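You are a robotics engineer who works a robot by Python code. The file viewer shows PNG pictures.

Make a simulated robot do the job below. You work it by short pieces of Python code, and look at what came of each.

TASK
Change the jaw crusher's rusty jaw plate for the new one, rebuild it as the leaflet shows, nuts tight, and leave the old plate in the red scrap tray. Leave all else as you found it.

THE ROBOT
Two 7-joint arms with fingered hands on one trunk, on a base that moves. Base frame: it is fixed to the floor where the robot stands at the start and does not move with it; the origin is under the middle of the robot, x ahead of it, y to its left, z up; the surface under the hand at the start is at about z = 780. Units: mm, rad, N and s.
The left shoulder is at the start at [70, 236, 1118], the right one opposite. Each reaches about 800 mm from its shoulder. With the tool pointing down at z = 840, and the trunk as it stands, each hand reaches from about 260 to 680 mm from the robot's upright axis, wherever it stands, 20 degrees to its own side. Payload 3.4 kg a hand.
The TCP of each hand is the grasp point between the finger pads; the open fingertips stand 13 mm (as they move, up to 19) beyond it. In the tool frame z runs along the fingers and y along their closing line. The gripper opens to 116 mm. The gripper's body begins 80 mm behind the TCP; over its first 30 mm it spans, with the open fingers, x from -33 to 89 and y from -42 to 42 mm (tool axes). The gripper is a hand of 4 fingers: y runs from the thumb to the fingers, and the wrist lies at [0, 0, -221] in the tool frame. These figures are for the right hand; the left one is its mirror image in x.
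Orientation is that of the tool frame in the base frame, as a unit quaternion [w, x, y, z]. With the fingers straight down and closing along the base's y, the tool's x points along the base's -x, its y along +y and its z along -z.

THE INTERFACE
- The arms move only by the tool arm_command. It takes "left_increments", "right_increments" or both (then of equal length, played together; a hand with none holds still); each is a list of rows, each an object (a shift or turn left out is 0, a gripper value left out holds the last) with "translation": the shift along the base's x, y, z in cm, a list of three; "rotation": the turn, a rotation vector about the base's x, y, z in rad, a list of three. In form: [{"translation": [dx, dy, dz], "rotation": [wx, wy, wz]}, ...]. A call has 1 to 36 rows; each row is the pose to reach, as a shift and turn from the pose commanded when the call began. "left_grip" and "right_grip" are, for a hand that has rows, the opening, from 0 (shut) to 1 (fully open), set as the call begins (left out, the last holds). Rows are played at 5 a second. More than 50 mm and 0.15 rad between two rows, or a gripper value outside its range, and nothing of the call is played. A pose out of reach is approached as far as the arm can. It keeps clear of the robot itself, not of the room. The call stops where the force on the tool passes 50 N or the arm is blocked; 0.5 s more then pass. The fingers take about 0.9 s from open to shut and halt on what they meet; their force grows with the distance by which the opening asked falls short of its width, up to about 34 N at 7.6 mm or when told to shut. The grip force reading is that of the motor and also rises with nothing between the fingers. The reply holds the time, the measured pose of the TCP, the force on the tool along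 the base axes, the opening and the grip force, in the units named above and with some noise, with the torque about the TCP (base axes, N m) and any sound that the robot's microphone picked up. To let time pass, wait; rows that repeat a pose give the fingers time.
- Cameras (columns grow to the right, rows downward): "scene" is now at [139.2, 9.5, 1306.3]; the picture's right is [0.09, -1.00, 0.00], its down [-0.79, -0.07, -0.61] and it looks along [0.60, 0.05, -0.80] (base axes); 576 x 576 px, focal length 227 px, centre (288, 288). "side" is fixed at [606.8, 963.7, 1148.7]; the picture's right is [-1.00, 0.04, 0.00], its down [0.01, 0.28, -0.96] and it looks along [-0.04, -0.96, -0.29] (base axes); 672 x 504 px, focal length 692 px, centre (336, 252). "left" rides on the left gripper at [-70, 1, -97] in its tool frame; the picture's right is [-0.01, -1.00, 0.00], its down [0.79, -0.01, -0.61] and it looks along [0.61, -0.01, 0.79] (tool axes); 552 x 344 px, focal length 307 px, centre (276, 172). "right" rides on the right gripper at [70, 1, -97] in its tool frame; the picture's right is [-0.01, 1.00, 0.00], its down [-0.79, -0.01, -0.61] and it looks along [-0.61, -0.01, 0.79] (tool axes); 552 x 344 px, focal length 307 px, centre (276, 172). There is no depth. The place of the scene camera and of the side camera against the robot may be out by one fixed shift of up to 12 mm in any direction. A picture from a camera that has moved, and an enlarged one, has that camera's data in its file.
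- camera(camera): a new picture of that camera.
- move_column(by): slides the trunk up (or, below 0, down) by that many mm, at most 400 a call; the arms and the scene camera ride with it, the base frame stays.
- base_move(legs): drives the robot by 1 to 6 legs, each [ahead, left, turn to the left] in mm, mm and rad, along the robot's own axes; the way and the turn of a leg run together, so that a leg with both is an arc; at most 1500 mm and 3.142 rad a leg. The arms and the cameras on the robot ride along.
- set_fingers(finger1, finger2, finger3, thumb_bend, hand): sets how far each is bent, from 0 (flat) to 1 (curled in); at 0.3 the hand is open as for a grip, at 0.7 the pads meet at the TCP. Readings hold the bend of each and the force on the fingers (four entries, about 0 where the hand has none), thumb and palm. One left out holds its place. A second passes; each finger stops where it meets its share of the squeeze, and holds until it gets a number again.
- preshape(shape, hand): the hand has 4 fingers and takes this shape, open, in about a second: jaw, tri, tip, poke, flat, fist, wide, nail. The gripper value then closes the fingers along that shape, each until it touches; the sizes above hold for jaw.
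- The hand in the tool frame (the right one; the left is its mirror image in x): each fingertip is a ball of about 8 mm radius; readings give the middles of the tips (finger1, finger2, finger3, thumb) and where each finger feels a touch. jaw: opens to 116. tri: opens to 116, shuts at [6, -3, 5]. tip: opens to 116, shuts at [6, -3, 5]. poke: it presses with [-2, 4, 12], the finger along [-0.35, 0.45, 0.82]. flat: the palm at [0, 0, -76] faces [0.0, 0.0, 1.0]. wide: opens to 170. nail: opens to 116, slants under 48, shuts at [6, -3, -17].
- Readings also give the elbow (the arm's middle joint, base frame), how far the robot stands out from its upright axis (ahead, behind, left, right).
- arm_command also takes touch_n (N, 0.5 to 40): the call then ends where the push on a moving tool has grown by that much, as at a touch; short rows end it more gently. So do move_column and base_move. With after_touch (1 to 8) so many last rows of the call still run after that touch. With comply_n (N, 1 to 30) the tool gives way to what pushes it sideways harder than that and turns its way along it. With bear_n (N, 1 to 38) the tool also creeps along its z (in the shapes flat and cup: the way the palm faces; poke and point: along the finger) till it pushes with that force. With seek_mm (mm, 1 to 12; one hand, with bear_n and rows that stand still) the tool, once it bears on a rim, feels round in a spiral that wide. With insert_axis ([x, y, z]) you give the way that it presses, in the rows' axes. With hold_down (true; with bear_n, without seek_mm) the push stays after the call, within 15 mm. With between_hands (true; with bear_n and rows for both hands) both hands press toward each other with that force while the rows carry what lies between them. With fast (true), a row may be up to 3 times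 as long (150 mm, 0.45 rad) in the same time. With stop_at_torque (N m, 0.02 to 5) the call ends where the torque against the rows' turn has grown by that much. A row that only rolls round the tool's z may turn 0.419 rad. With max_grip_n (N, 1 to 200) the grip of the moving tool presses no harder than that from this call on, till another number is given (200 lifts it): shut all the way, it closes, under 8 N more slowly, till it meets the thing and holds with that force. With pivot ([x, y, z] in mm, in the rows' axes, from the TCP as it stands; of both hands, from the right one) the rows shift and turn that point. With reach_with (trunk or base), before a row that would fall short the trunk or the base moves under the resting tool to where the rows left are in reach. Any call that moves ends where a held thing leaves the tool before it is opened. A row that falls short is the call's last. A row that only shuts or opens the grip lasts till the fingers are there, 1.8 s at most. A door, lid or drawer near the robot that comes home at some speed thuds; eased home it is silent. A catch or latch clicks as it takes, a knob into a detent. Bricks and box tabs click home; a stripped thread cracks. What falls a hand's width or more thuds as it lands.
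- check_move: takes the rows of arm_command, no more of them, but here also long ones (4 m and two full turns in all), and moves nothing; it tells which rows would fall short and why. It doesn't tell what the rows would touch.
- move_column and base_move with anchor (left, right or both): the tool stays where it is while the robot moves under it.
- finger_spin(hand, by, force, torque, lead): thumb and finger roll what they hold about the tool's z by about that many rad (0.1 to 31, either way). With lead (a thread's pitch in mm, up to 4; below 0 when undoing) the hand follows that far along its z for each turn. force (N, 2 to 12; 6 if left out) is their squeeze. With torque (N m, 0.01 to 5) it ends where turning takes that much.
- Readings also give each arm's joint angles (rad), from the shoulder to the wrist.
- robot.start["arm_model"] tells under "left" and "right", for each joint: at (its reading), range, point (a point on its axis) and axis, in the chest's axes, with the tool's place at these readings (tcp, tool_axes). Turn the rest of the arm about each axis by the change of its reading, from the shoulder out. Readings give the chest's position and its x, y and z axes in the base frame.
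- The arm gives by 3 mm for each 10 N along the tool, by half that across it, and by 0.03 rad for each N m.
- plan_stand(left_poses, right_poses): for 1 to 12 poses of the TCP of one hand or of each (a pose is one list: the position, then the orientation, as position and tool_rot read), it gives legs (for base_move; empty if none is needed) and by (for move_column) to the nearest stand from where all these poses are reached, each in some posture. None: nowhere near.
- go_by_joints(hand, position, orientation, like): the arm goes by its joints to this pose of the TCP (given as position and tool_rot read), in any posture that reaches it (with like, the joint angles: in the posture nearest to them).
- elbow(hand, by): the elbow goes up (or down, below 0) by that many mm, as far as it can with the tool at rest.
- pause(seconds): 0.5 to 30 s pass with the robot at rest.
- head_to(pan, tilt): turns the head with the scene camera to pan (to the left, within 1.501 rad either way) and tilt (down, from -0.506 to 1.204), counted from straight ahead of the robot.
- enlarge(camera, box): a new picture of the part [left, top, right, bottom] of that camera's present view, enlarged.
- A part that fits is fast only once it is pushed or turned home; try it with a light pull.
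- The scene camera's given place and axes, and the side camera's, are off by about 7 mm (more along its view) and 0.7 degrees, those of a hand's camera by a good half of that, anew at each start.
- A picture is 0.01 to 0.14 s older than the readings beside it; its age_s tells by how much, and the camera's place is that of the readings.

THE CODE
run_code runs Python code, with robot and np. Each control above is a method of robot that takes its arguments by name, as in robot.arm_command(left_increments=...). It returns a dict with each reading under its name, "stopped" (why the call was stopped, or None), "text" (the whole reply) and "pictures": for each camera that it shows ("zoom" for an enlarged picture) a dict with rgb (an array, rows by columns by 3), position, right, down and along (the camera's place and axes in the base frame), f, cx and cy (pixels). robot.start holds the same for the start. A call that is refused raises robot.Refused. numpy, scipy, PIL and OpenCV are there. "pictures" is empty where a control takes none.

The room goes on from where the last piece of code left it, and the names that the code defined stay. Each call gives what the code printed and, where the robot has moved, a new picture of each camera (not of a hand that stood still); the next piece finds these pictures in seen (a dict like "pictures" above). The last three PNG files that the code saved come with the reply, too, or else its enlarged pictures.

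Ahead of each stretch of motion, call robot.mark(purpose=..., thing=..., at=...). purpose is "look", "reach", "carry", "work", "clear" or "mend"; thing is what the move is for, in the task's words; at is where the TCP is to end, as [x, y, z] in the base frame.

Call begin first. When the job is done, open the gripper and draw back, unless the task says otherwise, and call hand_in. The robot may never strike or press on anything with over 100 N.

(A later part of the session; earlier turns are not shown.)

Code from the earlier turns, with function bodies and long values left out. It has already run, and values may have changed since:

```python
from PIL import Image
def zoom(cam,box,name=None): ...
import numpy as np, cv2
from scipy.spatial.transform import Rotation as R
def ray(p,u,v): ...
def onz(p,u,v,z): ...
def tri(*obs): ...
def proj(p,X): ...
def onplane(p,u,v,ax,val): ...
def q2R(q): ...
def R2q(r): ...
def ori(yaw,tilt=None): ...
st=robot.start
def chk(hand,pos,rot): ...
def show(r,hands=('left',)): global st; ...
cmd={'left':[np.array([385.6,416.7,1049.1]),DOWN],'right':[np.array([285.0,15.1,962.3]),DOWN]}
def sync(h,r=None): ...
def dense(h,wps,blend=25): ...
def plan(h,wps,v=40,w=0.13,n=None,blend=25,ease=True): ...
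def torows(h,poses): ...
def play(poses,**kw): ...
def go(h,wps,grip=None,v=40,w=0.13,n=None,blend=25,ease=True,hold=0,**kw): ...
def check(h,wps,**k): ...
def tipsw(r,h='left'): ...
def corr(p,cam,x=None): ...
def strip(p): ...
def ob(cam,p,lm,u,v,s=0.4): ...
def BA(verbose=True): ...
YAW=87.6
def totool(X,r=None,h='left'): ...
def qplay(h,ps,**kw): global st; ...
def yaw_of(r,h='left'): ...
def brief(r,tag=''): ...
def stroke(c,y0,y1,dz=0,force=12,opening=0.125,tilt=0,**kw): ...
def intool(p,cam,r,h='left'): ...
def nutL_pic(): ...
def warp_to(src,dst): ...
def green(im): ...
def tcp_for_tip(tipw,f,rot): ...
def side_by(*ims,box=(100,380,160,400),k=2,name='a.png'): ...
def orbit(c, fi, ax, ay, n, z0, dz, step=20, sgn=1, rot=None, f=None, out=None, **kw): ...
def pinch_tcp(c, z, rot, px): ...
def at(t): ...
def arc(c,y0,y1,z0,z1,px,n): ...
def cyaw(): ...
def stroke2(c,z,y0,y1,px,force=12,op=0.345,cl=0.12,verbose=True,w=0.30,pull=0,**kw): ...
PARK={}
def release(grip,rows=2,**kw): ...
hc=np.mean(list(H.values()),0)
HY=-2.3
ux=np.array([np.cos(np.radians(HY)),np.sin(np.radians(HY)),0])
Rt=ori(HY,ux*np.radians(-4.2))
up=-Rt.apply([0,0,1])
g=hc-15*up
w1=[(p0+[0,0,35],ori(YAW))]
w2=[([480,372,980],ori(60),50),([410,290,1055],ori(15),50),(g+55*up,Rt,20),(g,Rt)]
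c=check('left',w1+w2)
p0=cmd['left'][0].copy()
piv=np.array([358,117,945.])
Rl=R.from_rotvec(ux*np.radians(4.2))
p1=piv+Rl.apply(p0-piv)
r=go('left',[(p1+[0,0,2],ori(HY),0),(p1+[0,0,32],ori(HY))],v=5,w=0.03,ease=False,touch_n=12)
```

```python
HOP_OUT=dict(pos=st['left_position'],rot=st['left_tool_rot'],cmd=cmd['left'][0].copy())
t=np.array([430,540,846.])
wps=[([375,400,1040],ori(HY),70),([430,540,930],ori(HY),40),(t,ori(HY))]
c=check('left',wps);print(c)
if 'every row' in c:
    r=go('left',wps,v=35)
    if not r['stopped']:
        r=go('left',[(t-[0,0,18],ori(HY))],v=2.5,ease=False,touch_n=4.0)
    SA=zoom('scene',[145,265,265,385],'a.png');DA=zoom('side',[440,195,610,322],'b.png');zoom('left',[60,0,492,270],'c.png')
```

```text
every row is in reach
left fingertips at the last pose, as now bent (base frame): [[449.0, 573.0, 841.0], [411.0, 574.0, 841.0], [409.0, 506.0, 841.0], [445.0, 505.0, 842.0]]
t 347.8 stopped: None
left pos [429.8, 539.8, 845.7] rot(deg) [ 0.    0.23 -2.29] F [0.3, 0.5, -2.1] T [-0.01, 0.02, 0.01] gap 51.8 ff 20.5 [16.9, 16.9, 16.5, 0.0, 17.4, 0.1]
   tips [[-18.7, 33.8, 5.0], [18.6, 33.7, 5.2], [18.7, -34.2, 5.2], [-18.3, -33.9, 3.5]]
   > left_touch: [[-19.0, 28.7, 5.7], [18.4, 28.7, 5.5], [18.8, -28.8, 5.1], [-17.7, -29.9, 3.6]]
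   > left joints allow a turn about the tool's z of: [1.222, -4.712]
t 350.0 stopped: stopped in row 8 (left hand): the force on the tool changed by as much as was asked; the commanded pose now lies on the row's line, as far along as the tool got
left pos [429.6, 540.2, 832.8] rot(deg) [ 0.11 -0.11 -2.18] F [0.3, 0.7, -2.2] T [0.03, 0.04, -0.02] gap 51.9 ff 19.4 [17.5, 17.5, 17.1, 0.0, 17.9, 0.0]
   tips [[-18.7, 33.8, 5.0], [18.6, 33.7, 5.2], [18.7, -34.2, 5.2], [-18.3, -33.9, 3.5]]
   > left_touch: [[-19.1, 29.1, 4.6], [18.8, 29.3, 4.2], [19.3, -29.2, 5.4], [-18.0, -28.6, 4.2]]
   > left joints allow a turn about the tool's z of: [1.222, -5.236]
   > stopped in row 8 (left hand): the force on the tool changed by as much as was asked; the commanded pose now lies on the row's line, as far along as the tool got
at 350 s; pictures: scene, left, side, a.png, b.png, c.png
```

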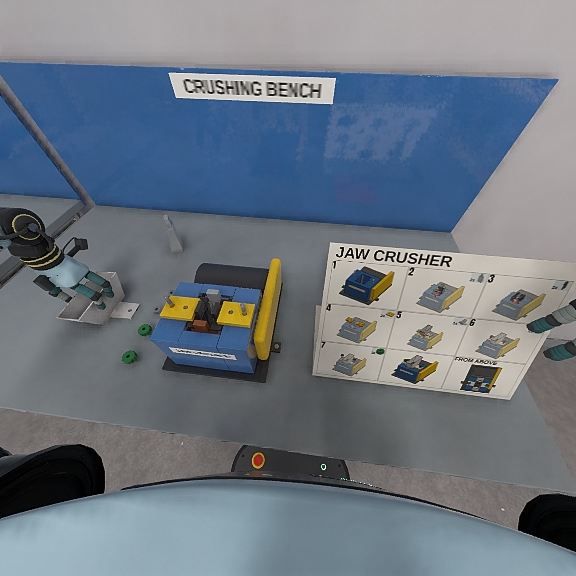

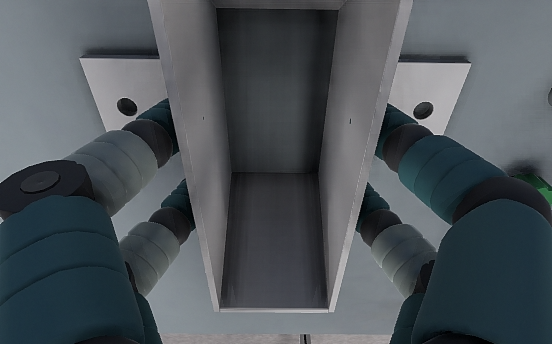

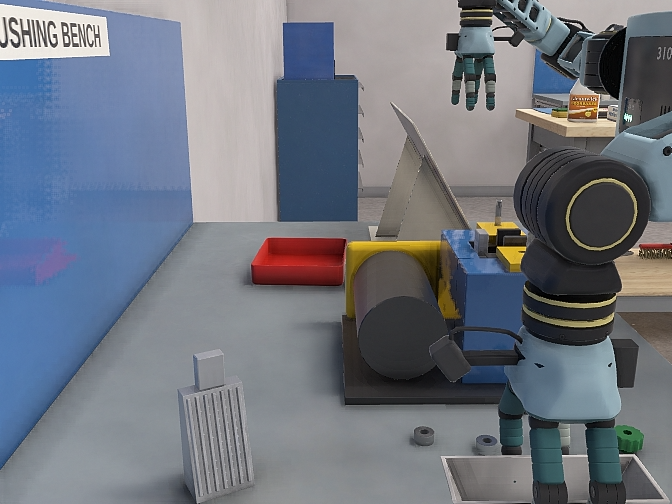

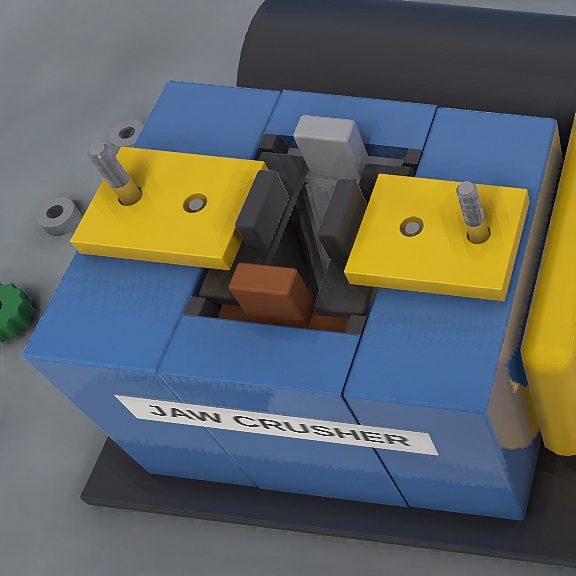

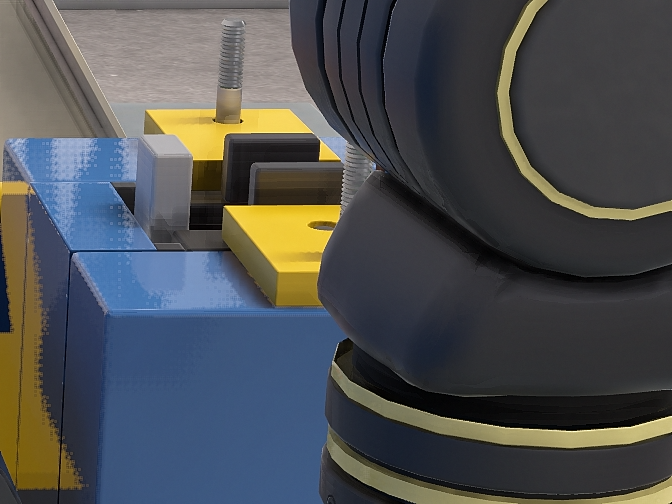

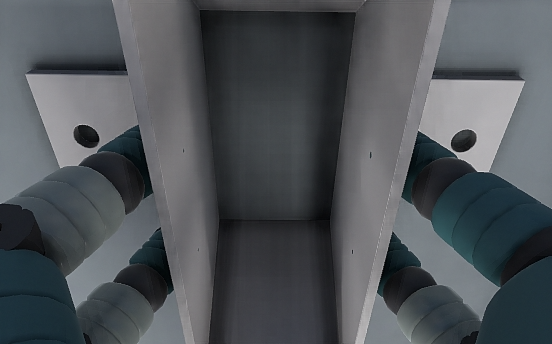

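```python
HOP_PARK=dict(pos=np.array(st['left_position']),rot=st['left_tool_rot'])
SB=zoom('scene',[180,280,240,340]);Image.fromarray(SB['rgb']).resize((1152,1152),Image.LANCZOS).save('a.png')
s=corr(SA,'scene')
C0=np.array([361.3,190.7,0]);RY=R.from_rotvec([0,0,np.radians(-2.4)])
def loc(X): return RY.inv().apply(np.array(X)-C0)
def wor(x): return RY.apply(x)+C0
for n,u,v,z in [('studL',98,150,962),('studR',467,188,962),('clL near-out',71,241,929),('clL near-in',220,256,929),('clL far-in',266,161,929),('clL far-out',121,148,929),
  ('clR near-out',506,286,929),('clR near-in',344,270,929),('clR far-in',379,174,929),('clR far-out',528,190,929),
  ('holeL pin',195,202,929),('holeR pin',412,227,929),('holeL stud',129,195,929),('holeR stud',478,234,929),
  ('open NL',184,315,919),('open NR',359,334,919),('open FR',421,150,919),('open FL',264,134,919),
  ('frame NL',22,357,919),('frame NR',487,410,919),('frame FL',171,82,919),('frame FR',558,119,919)]:
    X=onz(s,u,v,z);print(n,X,loc(X))
```

```text
studL [364.01 264.13 962.  ] [ -0.36  73.48 962.  ]
studR [357.88 116.74 962.  ] [ -0.32 -74.04 962.  ]
clL near-out [341.21 280.34 929.  ] [-23.82  88.72 929.  ]
clL near-in [339.22 218.12 929.  ] [-23.21  26.47 929.  ]
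clL far-in [385.84 214.35 929.  ] [ 23.52  24.65 929.  ]
clL far-out [387.56 278.47 929.  ] [ 22.56  88.79 929.  ]
clR near-out [334.98 101.96 929.  ] [-22.58 -89.77 929.  ]
clR near-in [336.93 167.08 929.  ] [-23.36 -24.62 929.  ]
clR far-in [383.08 164.81 929.  ] [ 22.84 -24.95 929.  ]
clR far-out [380.07 100.93 929.  ] [ 22.52 -88.9  929.  ]
holeL pin [363.32 237.11 929.  ] [  0.08  46.46 929.  ]
holeR pin [358.57 144.9  929.  ] [ -0.81 -45.88 929.  ]
holeL stud [364.51 265.67 929.  ] [  0.07  75.03 929.  ]
holeR stud [357.43 117.51 929.  ] [ -0.8  -73.29 929.  ]
open NL [317.46 228.58 919.  ] [-45.39  36.01 919.  ]
open NR [314.92 157.59 919.  ] [-44.96 -35.02 919.  ]
open FR [403.57 153.58 919.  ] [ 43.79 -35.32 919.  ]
open FL [406.65 225.09 919.  ] [ 43.87  36.26 919.  ]
frame NL [295.16 284.31 919.  ] [-70.    90.76 919.  ]
frame NR [288.4  101.94 919.  ] [-69.12 -91.73 919.  ]
frame FL [432.35 277.22 919.  ] [ 67.37  89.42 919.  ]
frame FR [425.24  96.2  919.  ] [ 67.84 -91.74 919.  ]
at 350 s; pictures: a.png
```

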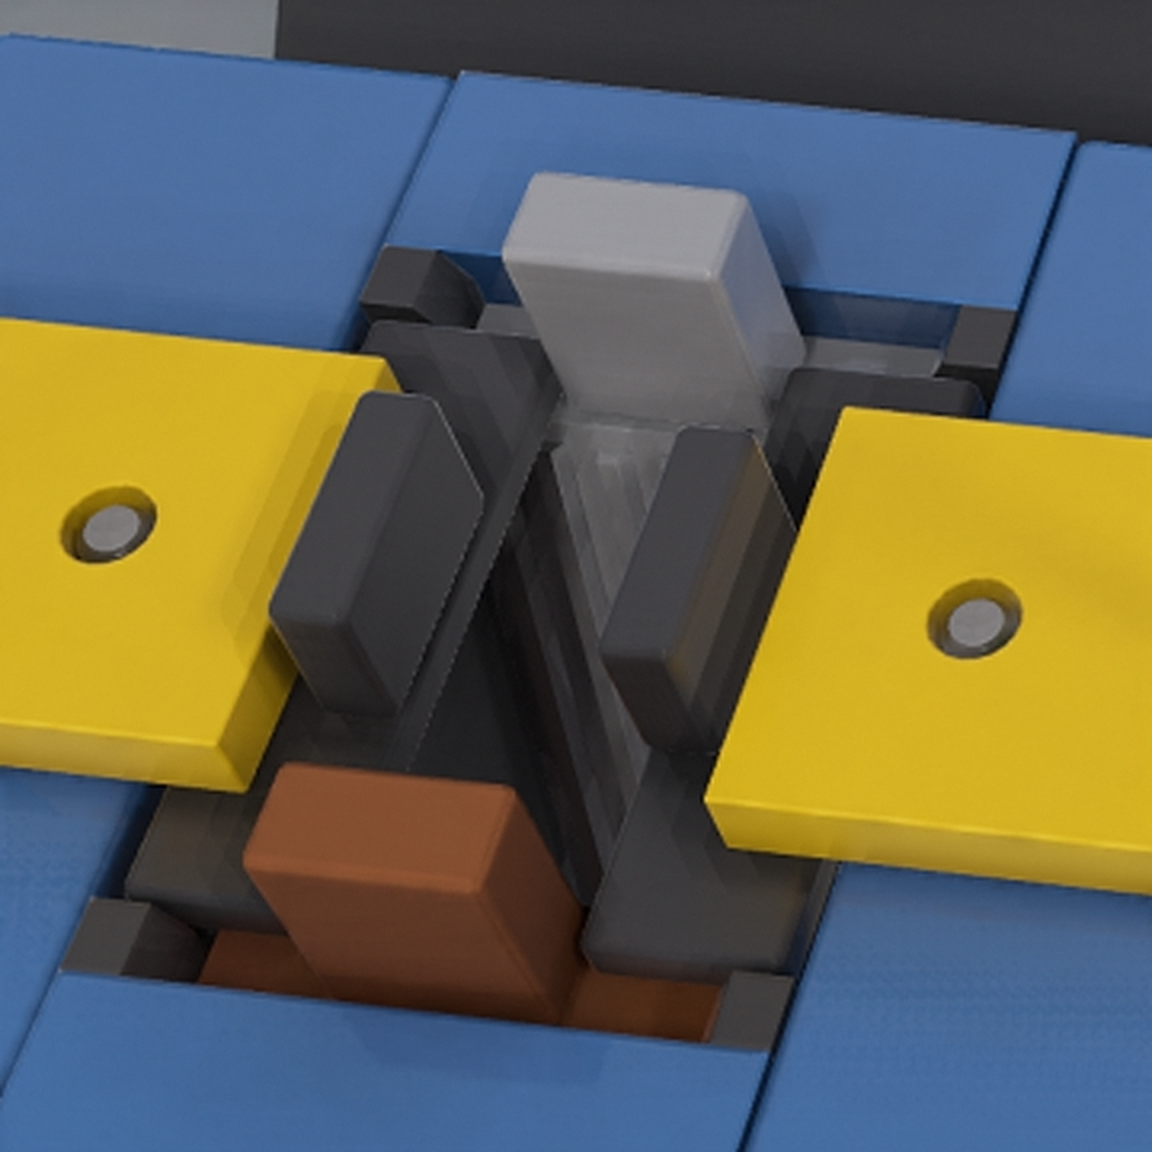

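```python
C0=np.array([361.0,190.6,0])
robot.mark(purpose='clear',thing='hopper',at=[430,540,890])
cmd_before=cmd['left'][0].copy()
r=qplay('left',[(cmd_before-[0,0,0.7],ori(HY))]*3,left_grip=0.6);brief(r)
assert max(r['left_finger forces'])<0.8
g=wor([0,60,943]);print(g)
robot.mark(purpose='reach',thing='left clamp plate',at=[float(g[0]),float(g[1]),932])
p0=cmd['left'][0].copy()
wps=[(p0+[0,0,60],ori(HY),25),([400,420,995],ori(45),60),([g[0],g[1],995],ori(YAW),25),(g,ori(YAW))]
c=check('left',wps);print(c)
if 'every row' in c:
    r=go('left',wps)
    LC=zoom('left',[130,70,420,250],'a.png');DC=zoom('side',[460,190,610,302],'b.png')
```

```text
t 351.0 [428.4 540.6 831.8] yaw -2.2 F [-0.1, 0.4, 0.2] T [-0.01, 0.04, 0.02] gap 68.9 [0.0, 0.0, 0.0, 0.0, 0.0, 0.1]   
[363.51 250.55 943.  ]
every row is in reach
left fingertips at the last pose, as now bent (base frame): [[321.0, 271.0, 937.0], [319.0, 233.0, 937.0], [405.0, 229.0, 937.0], [407.0, 266.0, 938.0]]
t 354.9 stopped: None
left pos [363.4, 245.9, 943.0] rot(deg) [ 0.13 -0.13 87.41] F [0.2, -0.1, 0.1] T [-0.01, -0.02, 0.01] gap 68.9 ff 0.0 [0.0, 0.1, 0.0, 0.0, 0.0, 0.0]
   tips [[-19.3, 43.1, 4.8], [19.0, 43.0, 5.4], [18.8, -42.5, 4.4], [-17.8, -42.8, 4.5]]
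   > left joints allow a turn about the tool's z of: [3.84, -2.269]
at 355 s; pictures: scene, left, side, a.png, b.png
```

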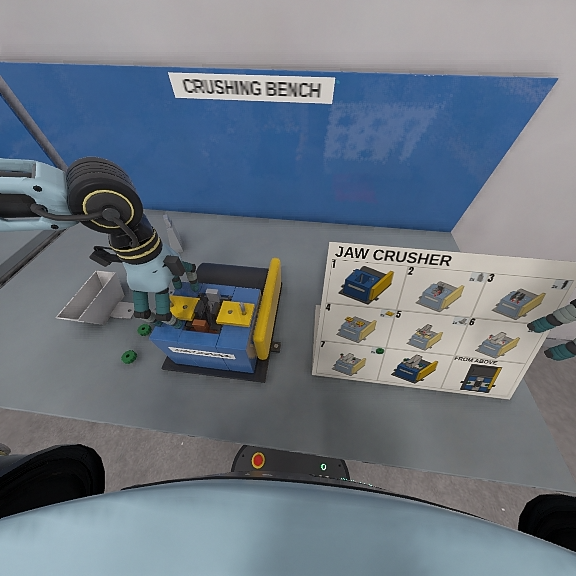

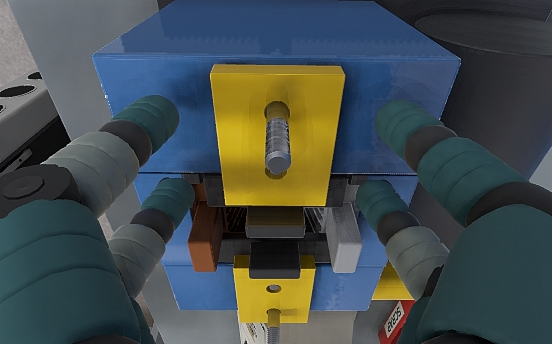

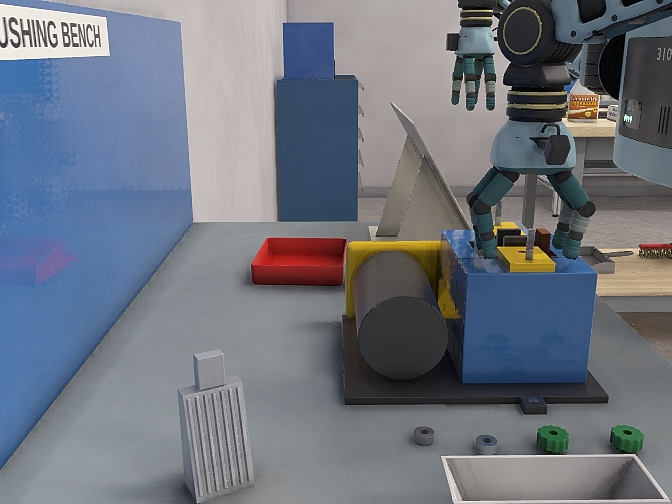

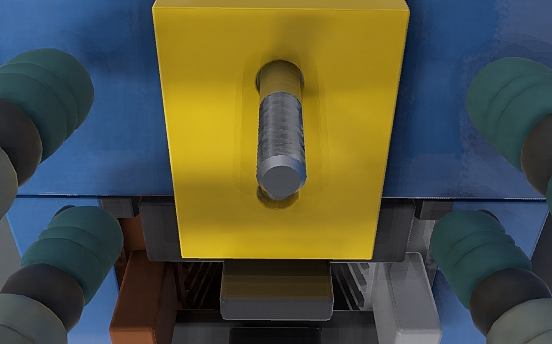

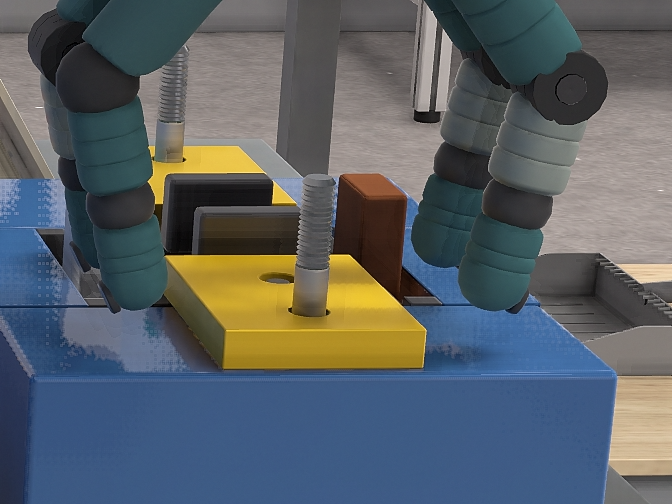

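```python
print(onz(corr(LC,'left'),281,179,962),LC['position']-q2R(st['left_tool_rot']).apply([-70,1,-97])-[.6,.3,1.3],st['chest position'])
sync('left')
t=np.array([g[0],g[1],937.])
r=go('left',[(t,ori(YAW),0),(t-[0,0,12],ori(YAW))],grip=0.5,v=2.5,ease=False,touch_n=3.0);print(r.get('left_touch'))
p1=cmd['left'][0].copy()
r=qplay('left',[(p1-[0,0,0.3],ori(YAW))]*5,left_grip=0.3,max_grip_n=14);show(r)
LC2=zoom('left',[130,70,420,250],'a.png');DC2=zoom('side',[460,190,610,302],'b.png')
```

```text
[364.11 264.44 962.  ] [363.64 246.5  941.8 ] [1.3, -0.1, 1121.2]
t 356.6 stopped: stopped in row 6 (left hand): the force on the tool changed by as much as was asked; the commanded pose now lies on the row's line, as far along as the tool got
left pos [362.7, 254.2, 932.8] rot(deg) [-0.13  0.25 87.41] F [-0.5, -0.4, 1.7] T [0.05, 0.04, -0.03] gap 57.3 ff 0.0 [1.3, 0.1, 0.2, 0.0, 0.2, 0.0]
   tips [[-19.7, 37.3, 5.4], [19.8, 36.4, 3.9], [19.3, -37.4, 4.5], [-17.8, -37.3, 3.8]]
   > left_touch: [[-21.2, 40.3, 12.4], -, -, -]
   > left joints allow a turn about the tool's z of: [3.84, -2.269]
   > stopped in row 6 (left hand): the force on the tool changed by as much as was asked; the commanded pose now lies on the row's line, as far along as the tool got
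[[-21.2, 40.3, 12.4], None, None, None]
t 357.8 stopped: None
left pos [363.3, 253.0, 934.5] rot(deg) [-0.25  0.   87.89] F [1.2, -2.2, -1.0] T [0.04, 0.1, -0.01] gap 45.0 ff 14.4 [12.7, 11.0, 11.5, 0.0, 11.0, 0.0]
   tips [[-19.1, 29.2, 3.9], [18.9, 29.3, 4.1], [19.0, -29.7, 4.2], [-18.0, -29.8, 3.5]]
   > left_mean force: [0.53, -1.12, 0.14]
   > left_touch: [[-19.6, 25.6, 6.3], [18.6, 23.8, 4.0], [19.4, -24.8, 3.5], [-17.4, -24.8, 3.6]]
   > right_mean force: [0.02, 0.08, -0.09]
   > left joints allow a turn about the tool's z of: [3.84, -2.269]
at 358 s; pictures: scene, left, side, a.png, b.png
```

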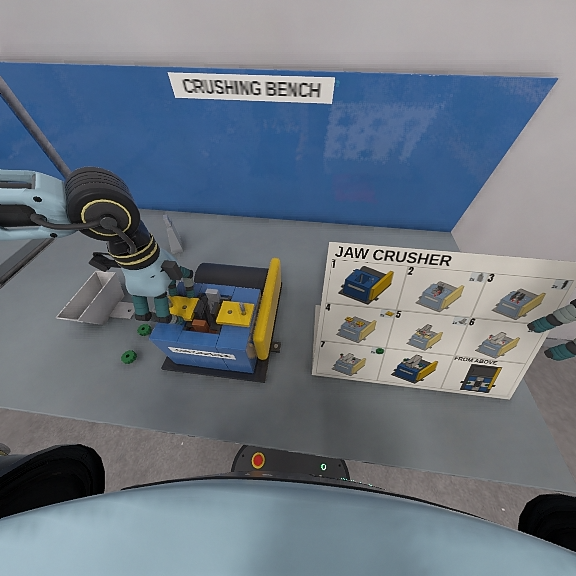

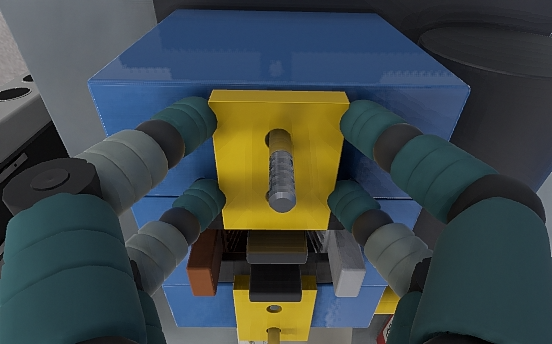

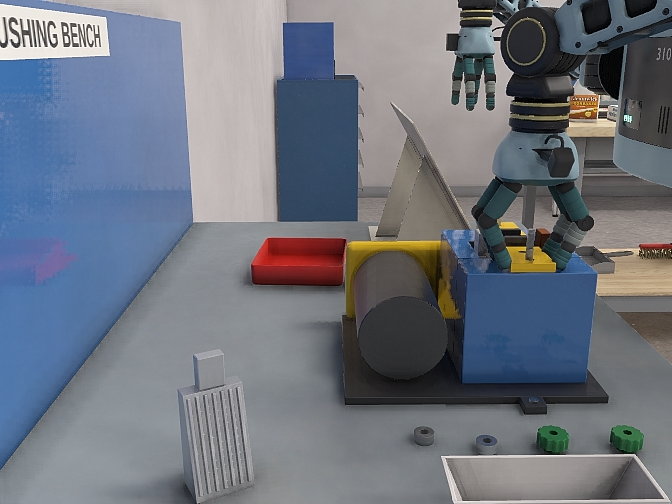

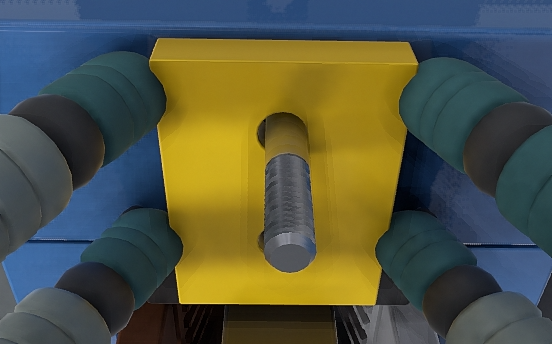

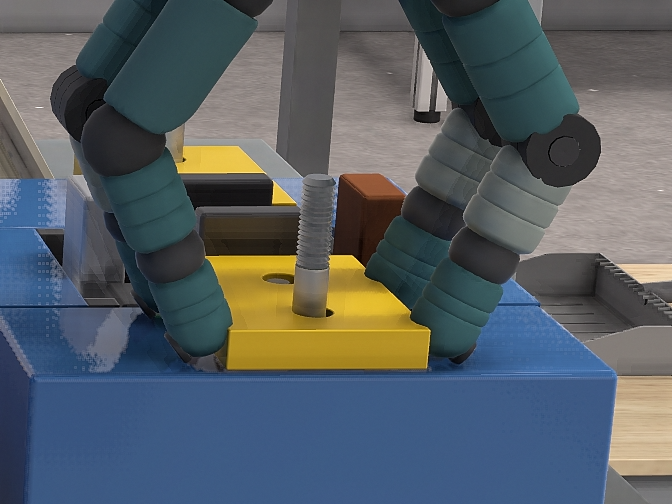

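```python
robot.mark(purpose='carry',thing='left clamp plate',at=[270,483,794])
p0=cmd['left'][0].copy()
r=go('left',[(p0+[0.3,0,52],ori(YAW))],v=5,ease=False,touch_n=9)
LC3=zoom('left',[130,70,420,250],'a.png');DC3=zoom('side',[460,160,610,272],'b.png')
```

```text
t 360.7 stopped: None
left pos [362.8, 254.4, 984.6] rot(deg) [-0.13  0.   87.89] F [-0.5, -0.1, -3.5] T [0.02, -0.01, 0.02] gap 44.8 ff 14.1 [11.0, 11.4, 11.4, 0.0, 11.0, 0.0]
   tips [[-19.1, 29.2, 3.9], [18.9, 29.3, 4.1], [19.0, -29.7, 4.2], [-18.0, -29.8, 3.5]]
   > left_touch: [[-18.7, 23.9, 4.2], [19.1, 23.9, 3.2], [19.5, -24.5, 3.2], [-18.7, -24.1, 4.4]]
   > left joints allow a turn about the tool's z of: [3.84, -2.443]
at 361 s; pictures: scene, left, side, a.png, b.png
```

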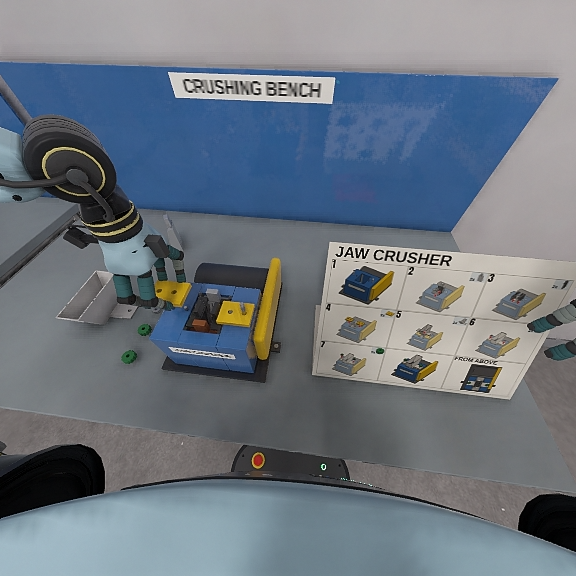

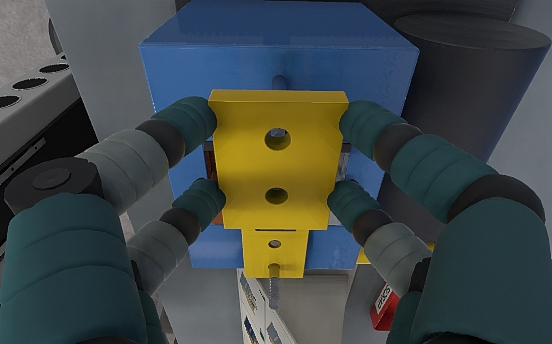

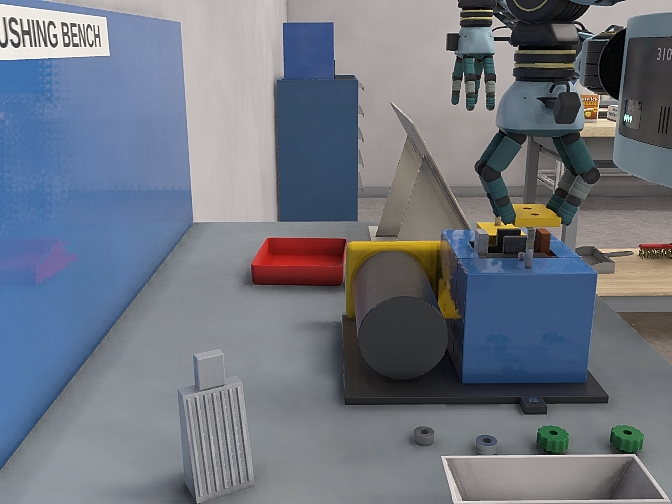

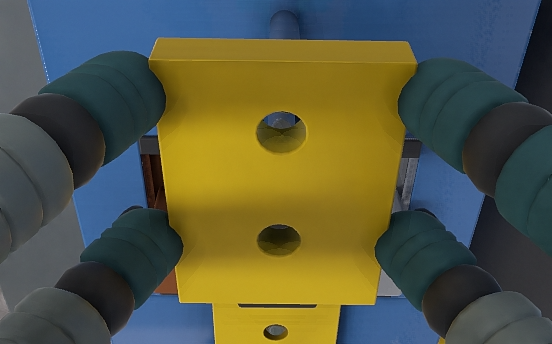

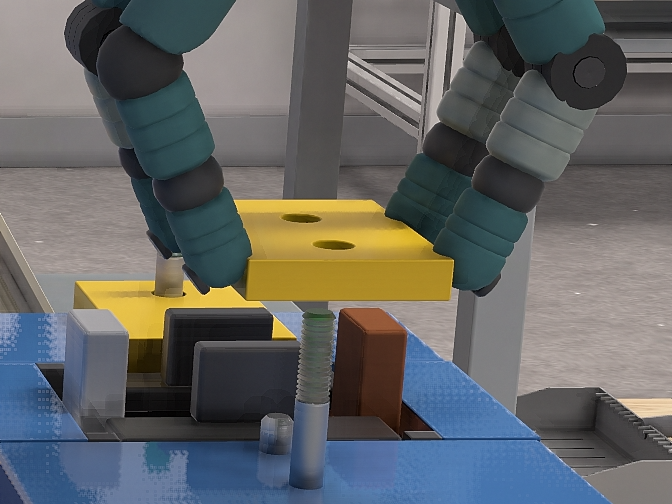

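```python
def setdown(xy,ztouch,rot,wps,tn=3.0,v=35):
    t=np.array([xy[0],xy[1],ztouch+9.])
    w=wps+[(t,rot)]
    c=check('left',w)
    if 'every row' not in c: print(c);return None
    r=go('left',w,v=v)
    if r['stopped']: return None
    return go('left',[(t-[0,0,16],rot)],v=2.5,ease=False,touch_n=tn)
CLL_OUT=dict(pos=st['left_position'],pic=LC3,side=DC3)
r=setdown([270,485],794,ori(YAW),[([310,400,985],ori(YAW),60),([270,485,880],ori(YAW),40)],tn=4)
zoom('left',[130,70,420,250],'a.png')
```

```text
t 363.8 stopped: None
left pos [270.8, 486.3, 802.3] rot(deg) [-0.13  0.   87.73] F [0.5, 0.4, -1.9] T [0.07, 0.0, 0.0] gap 44.0 ff 14.1 [10.8, 11.4, 11.5, 0.1, 10.6, 0.1]
   tips [[-19.1, 29.2, 3.9], [18.9, 29.3, 4.1], [18.3, -29.2, 4.0], [-18.0, -29.8, 3.5]]
   > left_touch: [[-20.2, 23.7, 4.0], [18.7, 24.0, 4.0], [18.8, -24.5, 4.4], [-18.0, -24.1, 4.2]]
   > left joints allow a turn about the tool's z of: [2.967, -3.142]
t 365.7 stopped: stopped in row 7 (left hand): the force on the tool changed by as much as was asked; the commanded pose now lies on the row's line, as far along as the tool got
left pos [268.5, 486.1, 792.5] rot(deg) [-0.13  0.   87.73] F [-0.5, -0.3, -1.7] T [-0.02, 0.04, -0.03] gap 44.0 ff 14.2 [12.2, 11.0, 11.7, 0.0, 10.7, 0.1]
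   tips [[-19.1, 29.2, 3.9], [18.9, 29.3, 4.1], [18.3, -29.2, 4.0], [-18.0, -29.8, 3.5]]
   > left_touch: [[-18.7, 23.8, 4.4], [19.3, 24.7, 4.1], [19.3, -24.9, 3.8], [-17.7, -25.6, 4.2]]
   > left joints allow a turn about the tool's z of: [2.967, -3.316]
   > stopped in row 7 (left hand): the force on the tool changed by as much as was asked; the commanded pose now lies on the row's line, as far along as the tool got
at 366 s; pictures: scene, left, side, a.png
```

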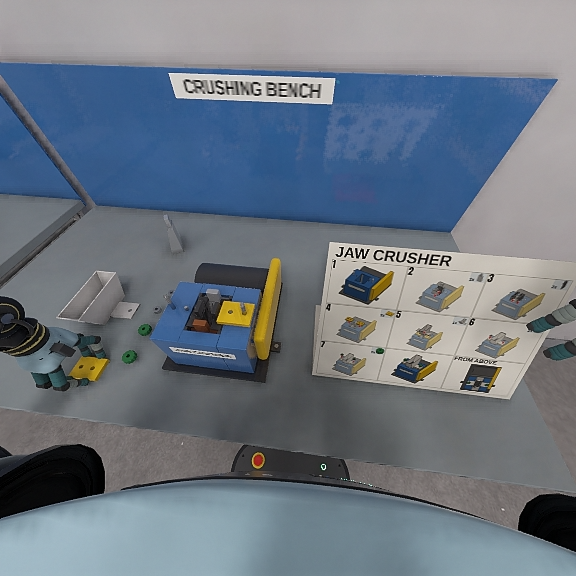

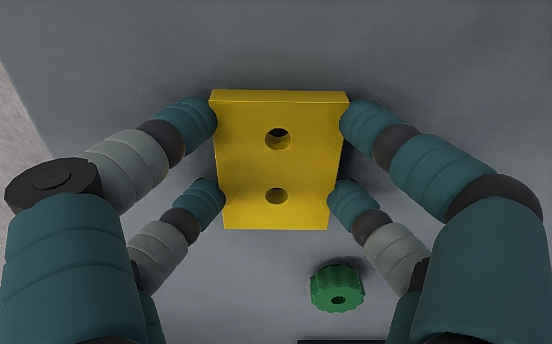

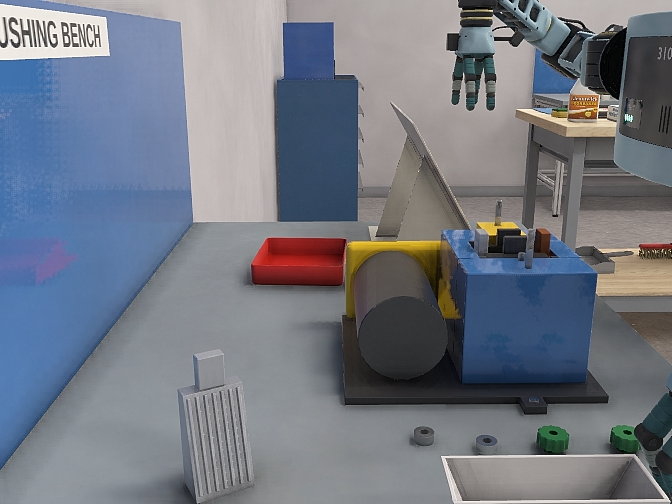

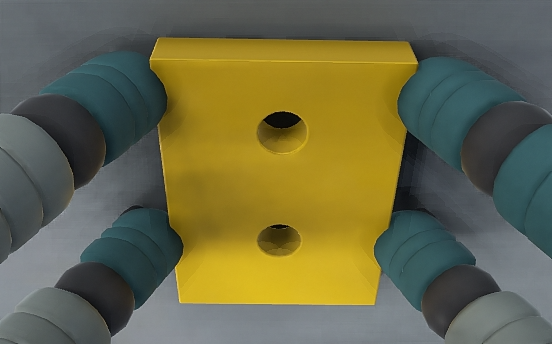

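```python
PARK['clL']=np.array(st['left_position'])
robot.mark(purpose='clear',thing='left clamp plate',at=[269,486,840])
r=release(0.52,rows=3)
g=wor([0,-61,943]);print(g)
robot.mark(purpose='reach',thing='right clamp plate',at=[float(g[0]),float(g[1]),932])
p0=cmd['left'][0].copy()
wps=[(p0+[0,0,90],ori(YAW),40),([320,370,1000],ori(YAW),60),([g[0],g[1],1000],ori(YAW),30),(g,ori(YAW))]
c=check('left',wps);print(c)
if 'every row' in c:
    r=go('left',wps)
    LC4=zoom('left',[130,20,420,200],'a.png');DC4=zoom('side',[430,170,580,282],'b.png')
    print(LC4['position']-q2R(st['left_tool_rot']).apply([-70,1,-97])-[.6,.3,1.3])
```

```text
release t 367.0 [270.1 486.1 792.7] yaw 87.7 F [-0.4, 0.2, 0.7] T [-0.03, 0.02, 0.03] gap 60.5 [0.0, 0.1, 0.1, 0.0, 0.0, 0.0]   
[358.45 129.65 943.  ]
every row is in reach
left fingertips at the last pose, as now bent (base frame): [[321.0, 149.0, 940.0], [321.0, 111.0, 940.0], [397.0, 108.0, 940.0], [399.0, 145.0, 940.0]]
t 371.6 stopped: None
left pos [359.1, 128.2, 944.0] rot(deg) [-0.13  0.   87.73] F [-1.0, -0.9, -0.1] T [0.04, 0.05, 0.01] gap 60.0 ff 0.1 [0.0, 0.0, 0.0, 0.0, 0.0, 0.0]
   tips [[-19.4, 39.2, 3.3], [18.4, 37.9, 4.2], [18.3, -37.8, 4.0], [-17.7, -39.1, 4.1]]
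   > left joints allow a turn about the tool's z of: [4.189, -1.745]
[359.96 128.48 943.3 ]
at 372 s; pictures: scene, left, side, a.png, b.png
```

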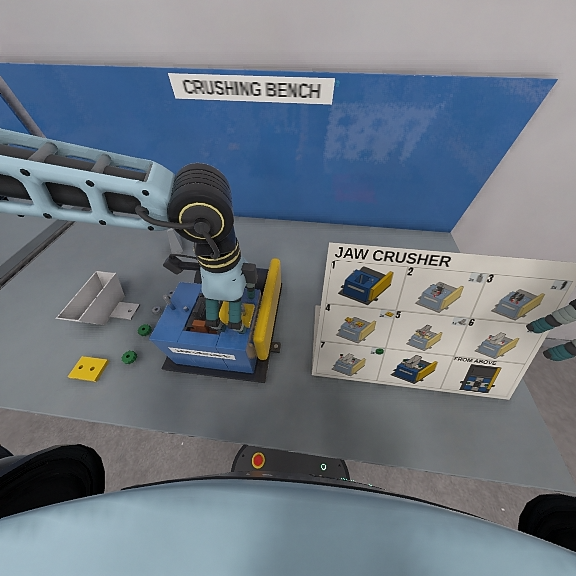

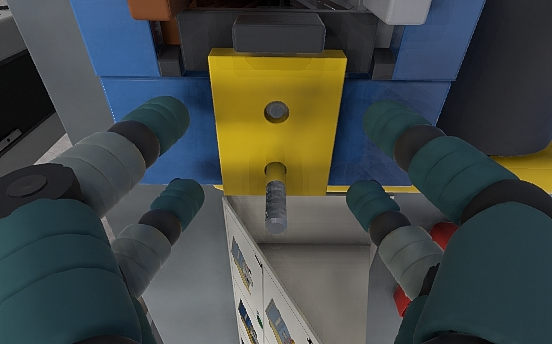

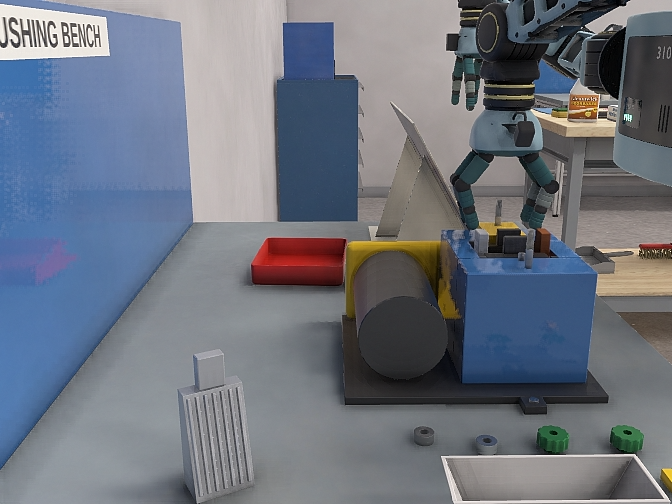

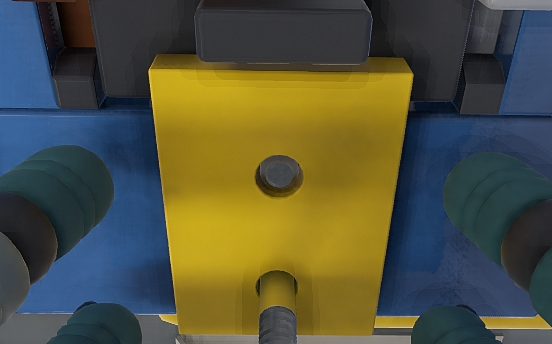

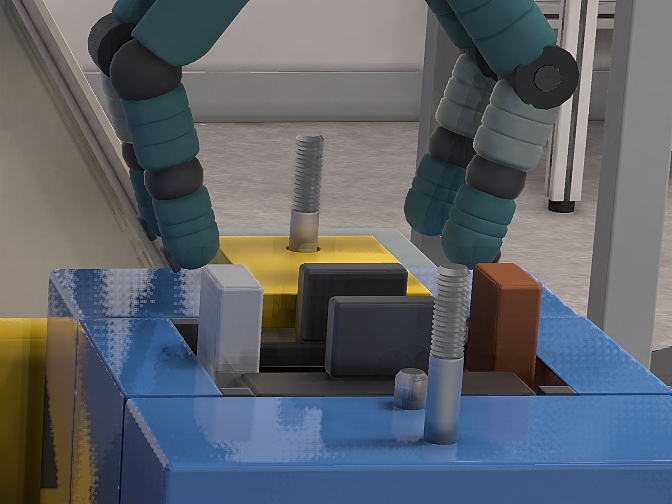

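```python
def touches_ok(r,ymax,zmax=9,idx=(0,1,2,3)):
    tc=r.get('left_touch')
    return bool(tc) and all(tc[i] is not None and abs(tc[i][1])<ymax and tc[i][2]<zmax for i in idx)
p0=cmd['left'][0].copy()+[0,0.7,0]
r=go('left',[(p0-[0,0,18],ori(YAW))],v=2.5,ease=False,touch_n=3.0);print(r.get('left_touch'))
p1=cmd['left'][0].copy()
r=qplay('left',[(p1-[0,0,0.3],ori(YAW))]*5,left_grip=0.3,max_grip_n=14);show(r)
CLR_IN=zoom('left',[130,40,420,260],'a.png')
if touches_ok(r,27):
    robot.mark(purpose='carry',thing='right clamp plate',at=[270,570,793])
    r=go('left',[(p1+[0,0,52],ori(YAW))],v=5,ease=False,touch_n=9)
    CLR_OUT=dict(pos=st['left_position'],pic=zoom('left',[130,40,420,260],'b.png'),side=zoom('side',[430,160,580,272],'c.png'))
```

```text
t 373.6 stopped: stopped in row 7 (left hand): the force on the tool changed by as much as was asked; the commanded pose now lies on the row's line, as far along as the tool got
left pos [360.8, 129.2, 933.3] rot(deg) [ 0.    0.   87.73] F [0.0, 0.1, 3.2] T [0.04, 0.15, -0.02] gap 60.6 ff 0.2 [1.7, 1.3, 0.1, 0.0, 0.0, 0.0]
   tips [[-19.0, 38.8, 5.2], [19.6, 37.8, 4.7], [19.2, -39.4, 3.0], [-17.7, -39.1, 4.1]]
   > left_touch: [[-18.9, 42.7, 13.1], [18.5, 42.3, 12.6], -, -]
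   > left joints allow a turn about the tool's z of: [4.189, -1.745]
   > stopped in row 7 (left hand): the force on the tool changed by as much as was asked; the commanded pose now lies on the row's line, as far along as the tool got
[[-18.9, 42.7, 13.1], [18.5, 42.3, 12.6], None, None]
t 374.8 stopped: None
left pos [359.7, 129.4, 932.2] rot(deg) [ 0.    0.   87.73] F [-0.7, 0.3, 2.3] T [0.0, 0.11, 0.03] gap 43.0 ff 13.9 [14.6, 13.2, 12.5, 0.0, 12.1, 0.0]
   tips [[-19.5, 30.4, 4.7], [18.9, 29.9, 4.8], [18.8, -28.9, 3.2], [-18.3, -28.2, 4.0]]
   > left_mean force: [-1.01, -0.19, 2.93]
   > left_touch: [[-19.2, 26.8, 6.7], [19.2, 24.7, 5.0], [19.2, -23.7, 4.9], [-18.3, -23.2, 3.7]]
   > right_mean force: [-0.12, 0.16, 0.08]
   > left joints allow a turn about the tool's z of: [4.189, -1.745]
t 377.4 stopped: None
left pos [360.5, 128.2, 985.4] rot(deg) [-0.13  0.   87.73] F [-0.4, -0.3, -2.1] T [0.0, -0.01, 0.0] gap 43.0 ff 14.5 [12.0, 12.2, 11.7, 0.0, 12.4, 0.0]
   tips [[-19.5, 30.4, 4.7], [18.9, 29.9, 4.8], [18.8, -28.9, 3.2], [-18.3, -28.2, 4.0]]
   > left_touch: [[-19.0, 24.1, 4.8], [19.3, 24.1, 3.6], [18.9, -23.4, 4.4], [-18.6, -22.8, 3.9]]
   > left joints allow a turn about the tool's z of: [4.189, -1.92]
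at 377 s; pictures: scene, left, side, a.png, b.png, c.png
```

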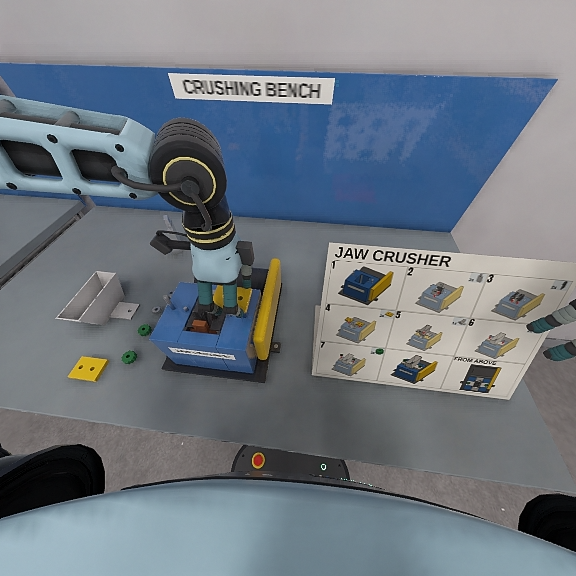

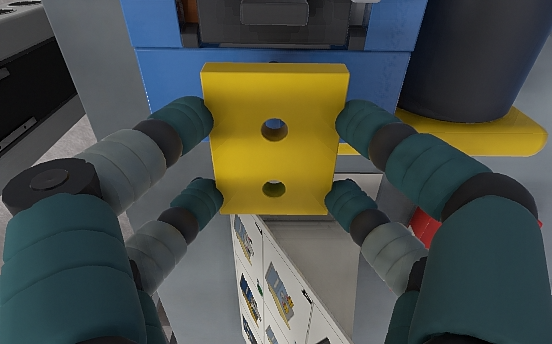

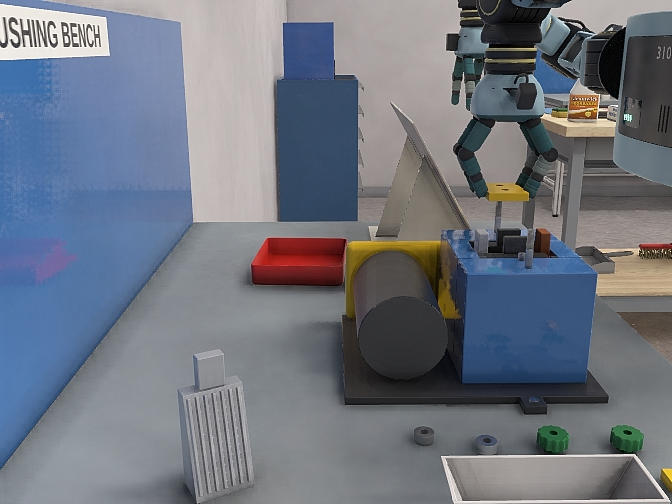

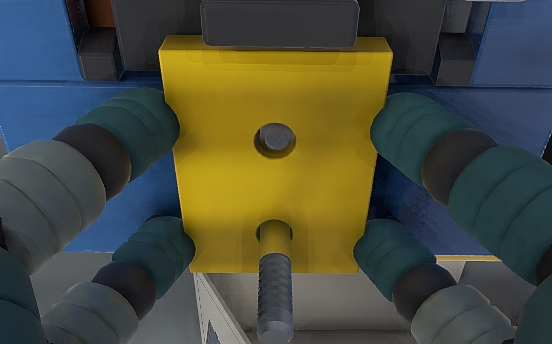

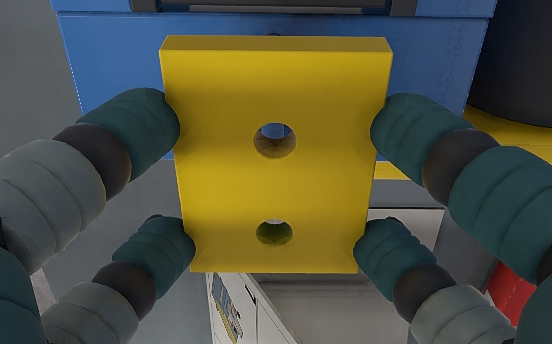

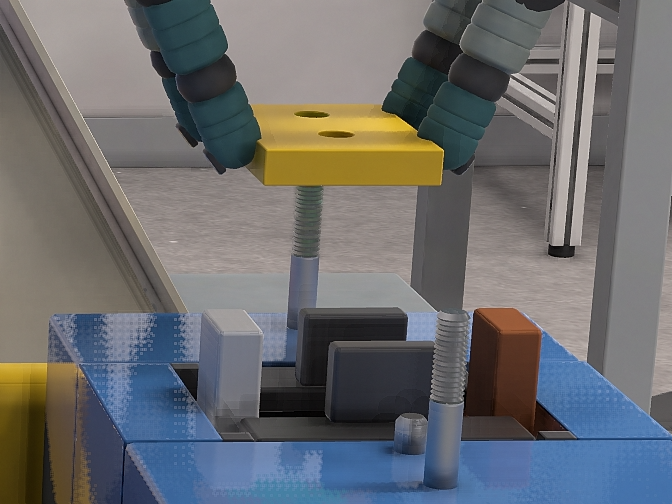

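```python
p0=cmd['left'][0].copy()
r=setdown([270,570],793,ori(YAW),[([350,200,1005],ori(YAW),30),([300,440,1000],ori(YAW),70),([270,570,880],ori(YAW),40)],tn=4)
zoom('left',[130,40,420,260],'a.png')
SE=zoom('scene',[180,280,240,340]);Image.fromarray(SE['rgb']).resize((1152,1152),Image.LANCZOS).save('b.png')
DE=zoom('side',[455,200,567,284],'c.png')
```

```text
t 382.2 stopped: None
left pos [269.3, 571.9, 804.1] rot(deg) [-0.25  0.   87.73] F [-0.9, 0.2, -2.1] T [-0.01, 0.0, 0.02] gap 42.9 ff 13.8 [11.7, 11.8, 11.4, 0.0, 12.2, 0.0]
   tips [[-19.2, 29.7, 3.7], [18.9, 29.9, 4.8], [18.8, -28.9, 3.2], [-18.3, -28.2, 4.0]]
   > left_touch: [[-19.5, 25.2, 3.7], [19.0, 24.7, 4.4], [19.0, -24.6, 3.8], [-17.7, -23.7, 3.9]]
   > left joints allow a turn about the tool's z of: [2.793, -3.491]
t 384.0 stopped: stopped in row 6 (left hand): the force on the tool changed by as much as was asked; the commanded pose now lies on the row's line, as far along as the tool got
left pos [268.2, 570.8, 794.1] rot(deg) [-0.13  0.   87.73] F [0.8, -0.2, 0.1] T [0.01, 0.06, -0.01] gap 42.9 ff 14.1 [14.0, 12.4, 12.0, 0.1, 12.8, 0.0]
   tips [[-19.2, 29.7, 3.7], [18.9, 29.9, 4.8], [18.8, -28.9, 3.2], [-18.3, -28.2, 4.0]]
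   > left_touch: [[-18.8, 25.2, 5.2], [19.1, 23.9, 3.0], [19.2, -23.7, 4.3], [-17.4, -22.8, 4.2]]
   > left joints allow a turn about the tool's z of: [2.793, -3.491]
   > stopped in row 6 (left hand): the force on the tool changed by as much as was asked; the commanded pose now lies on the row's line, as far along as the tool got
at 384 s; pictures: scene, left, side, a.png, b.png, c.png
```

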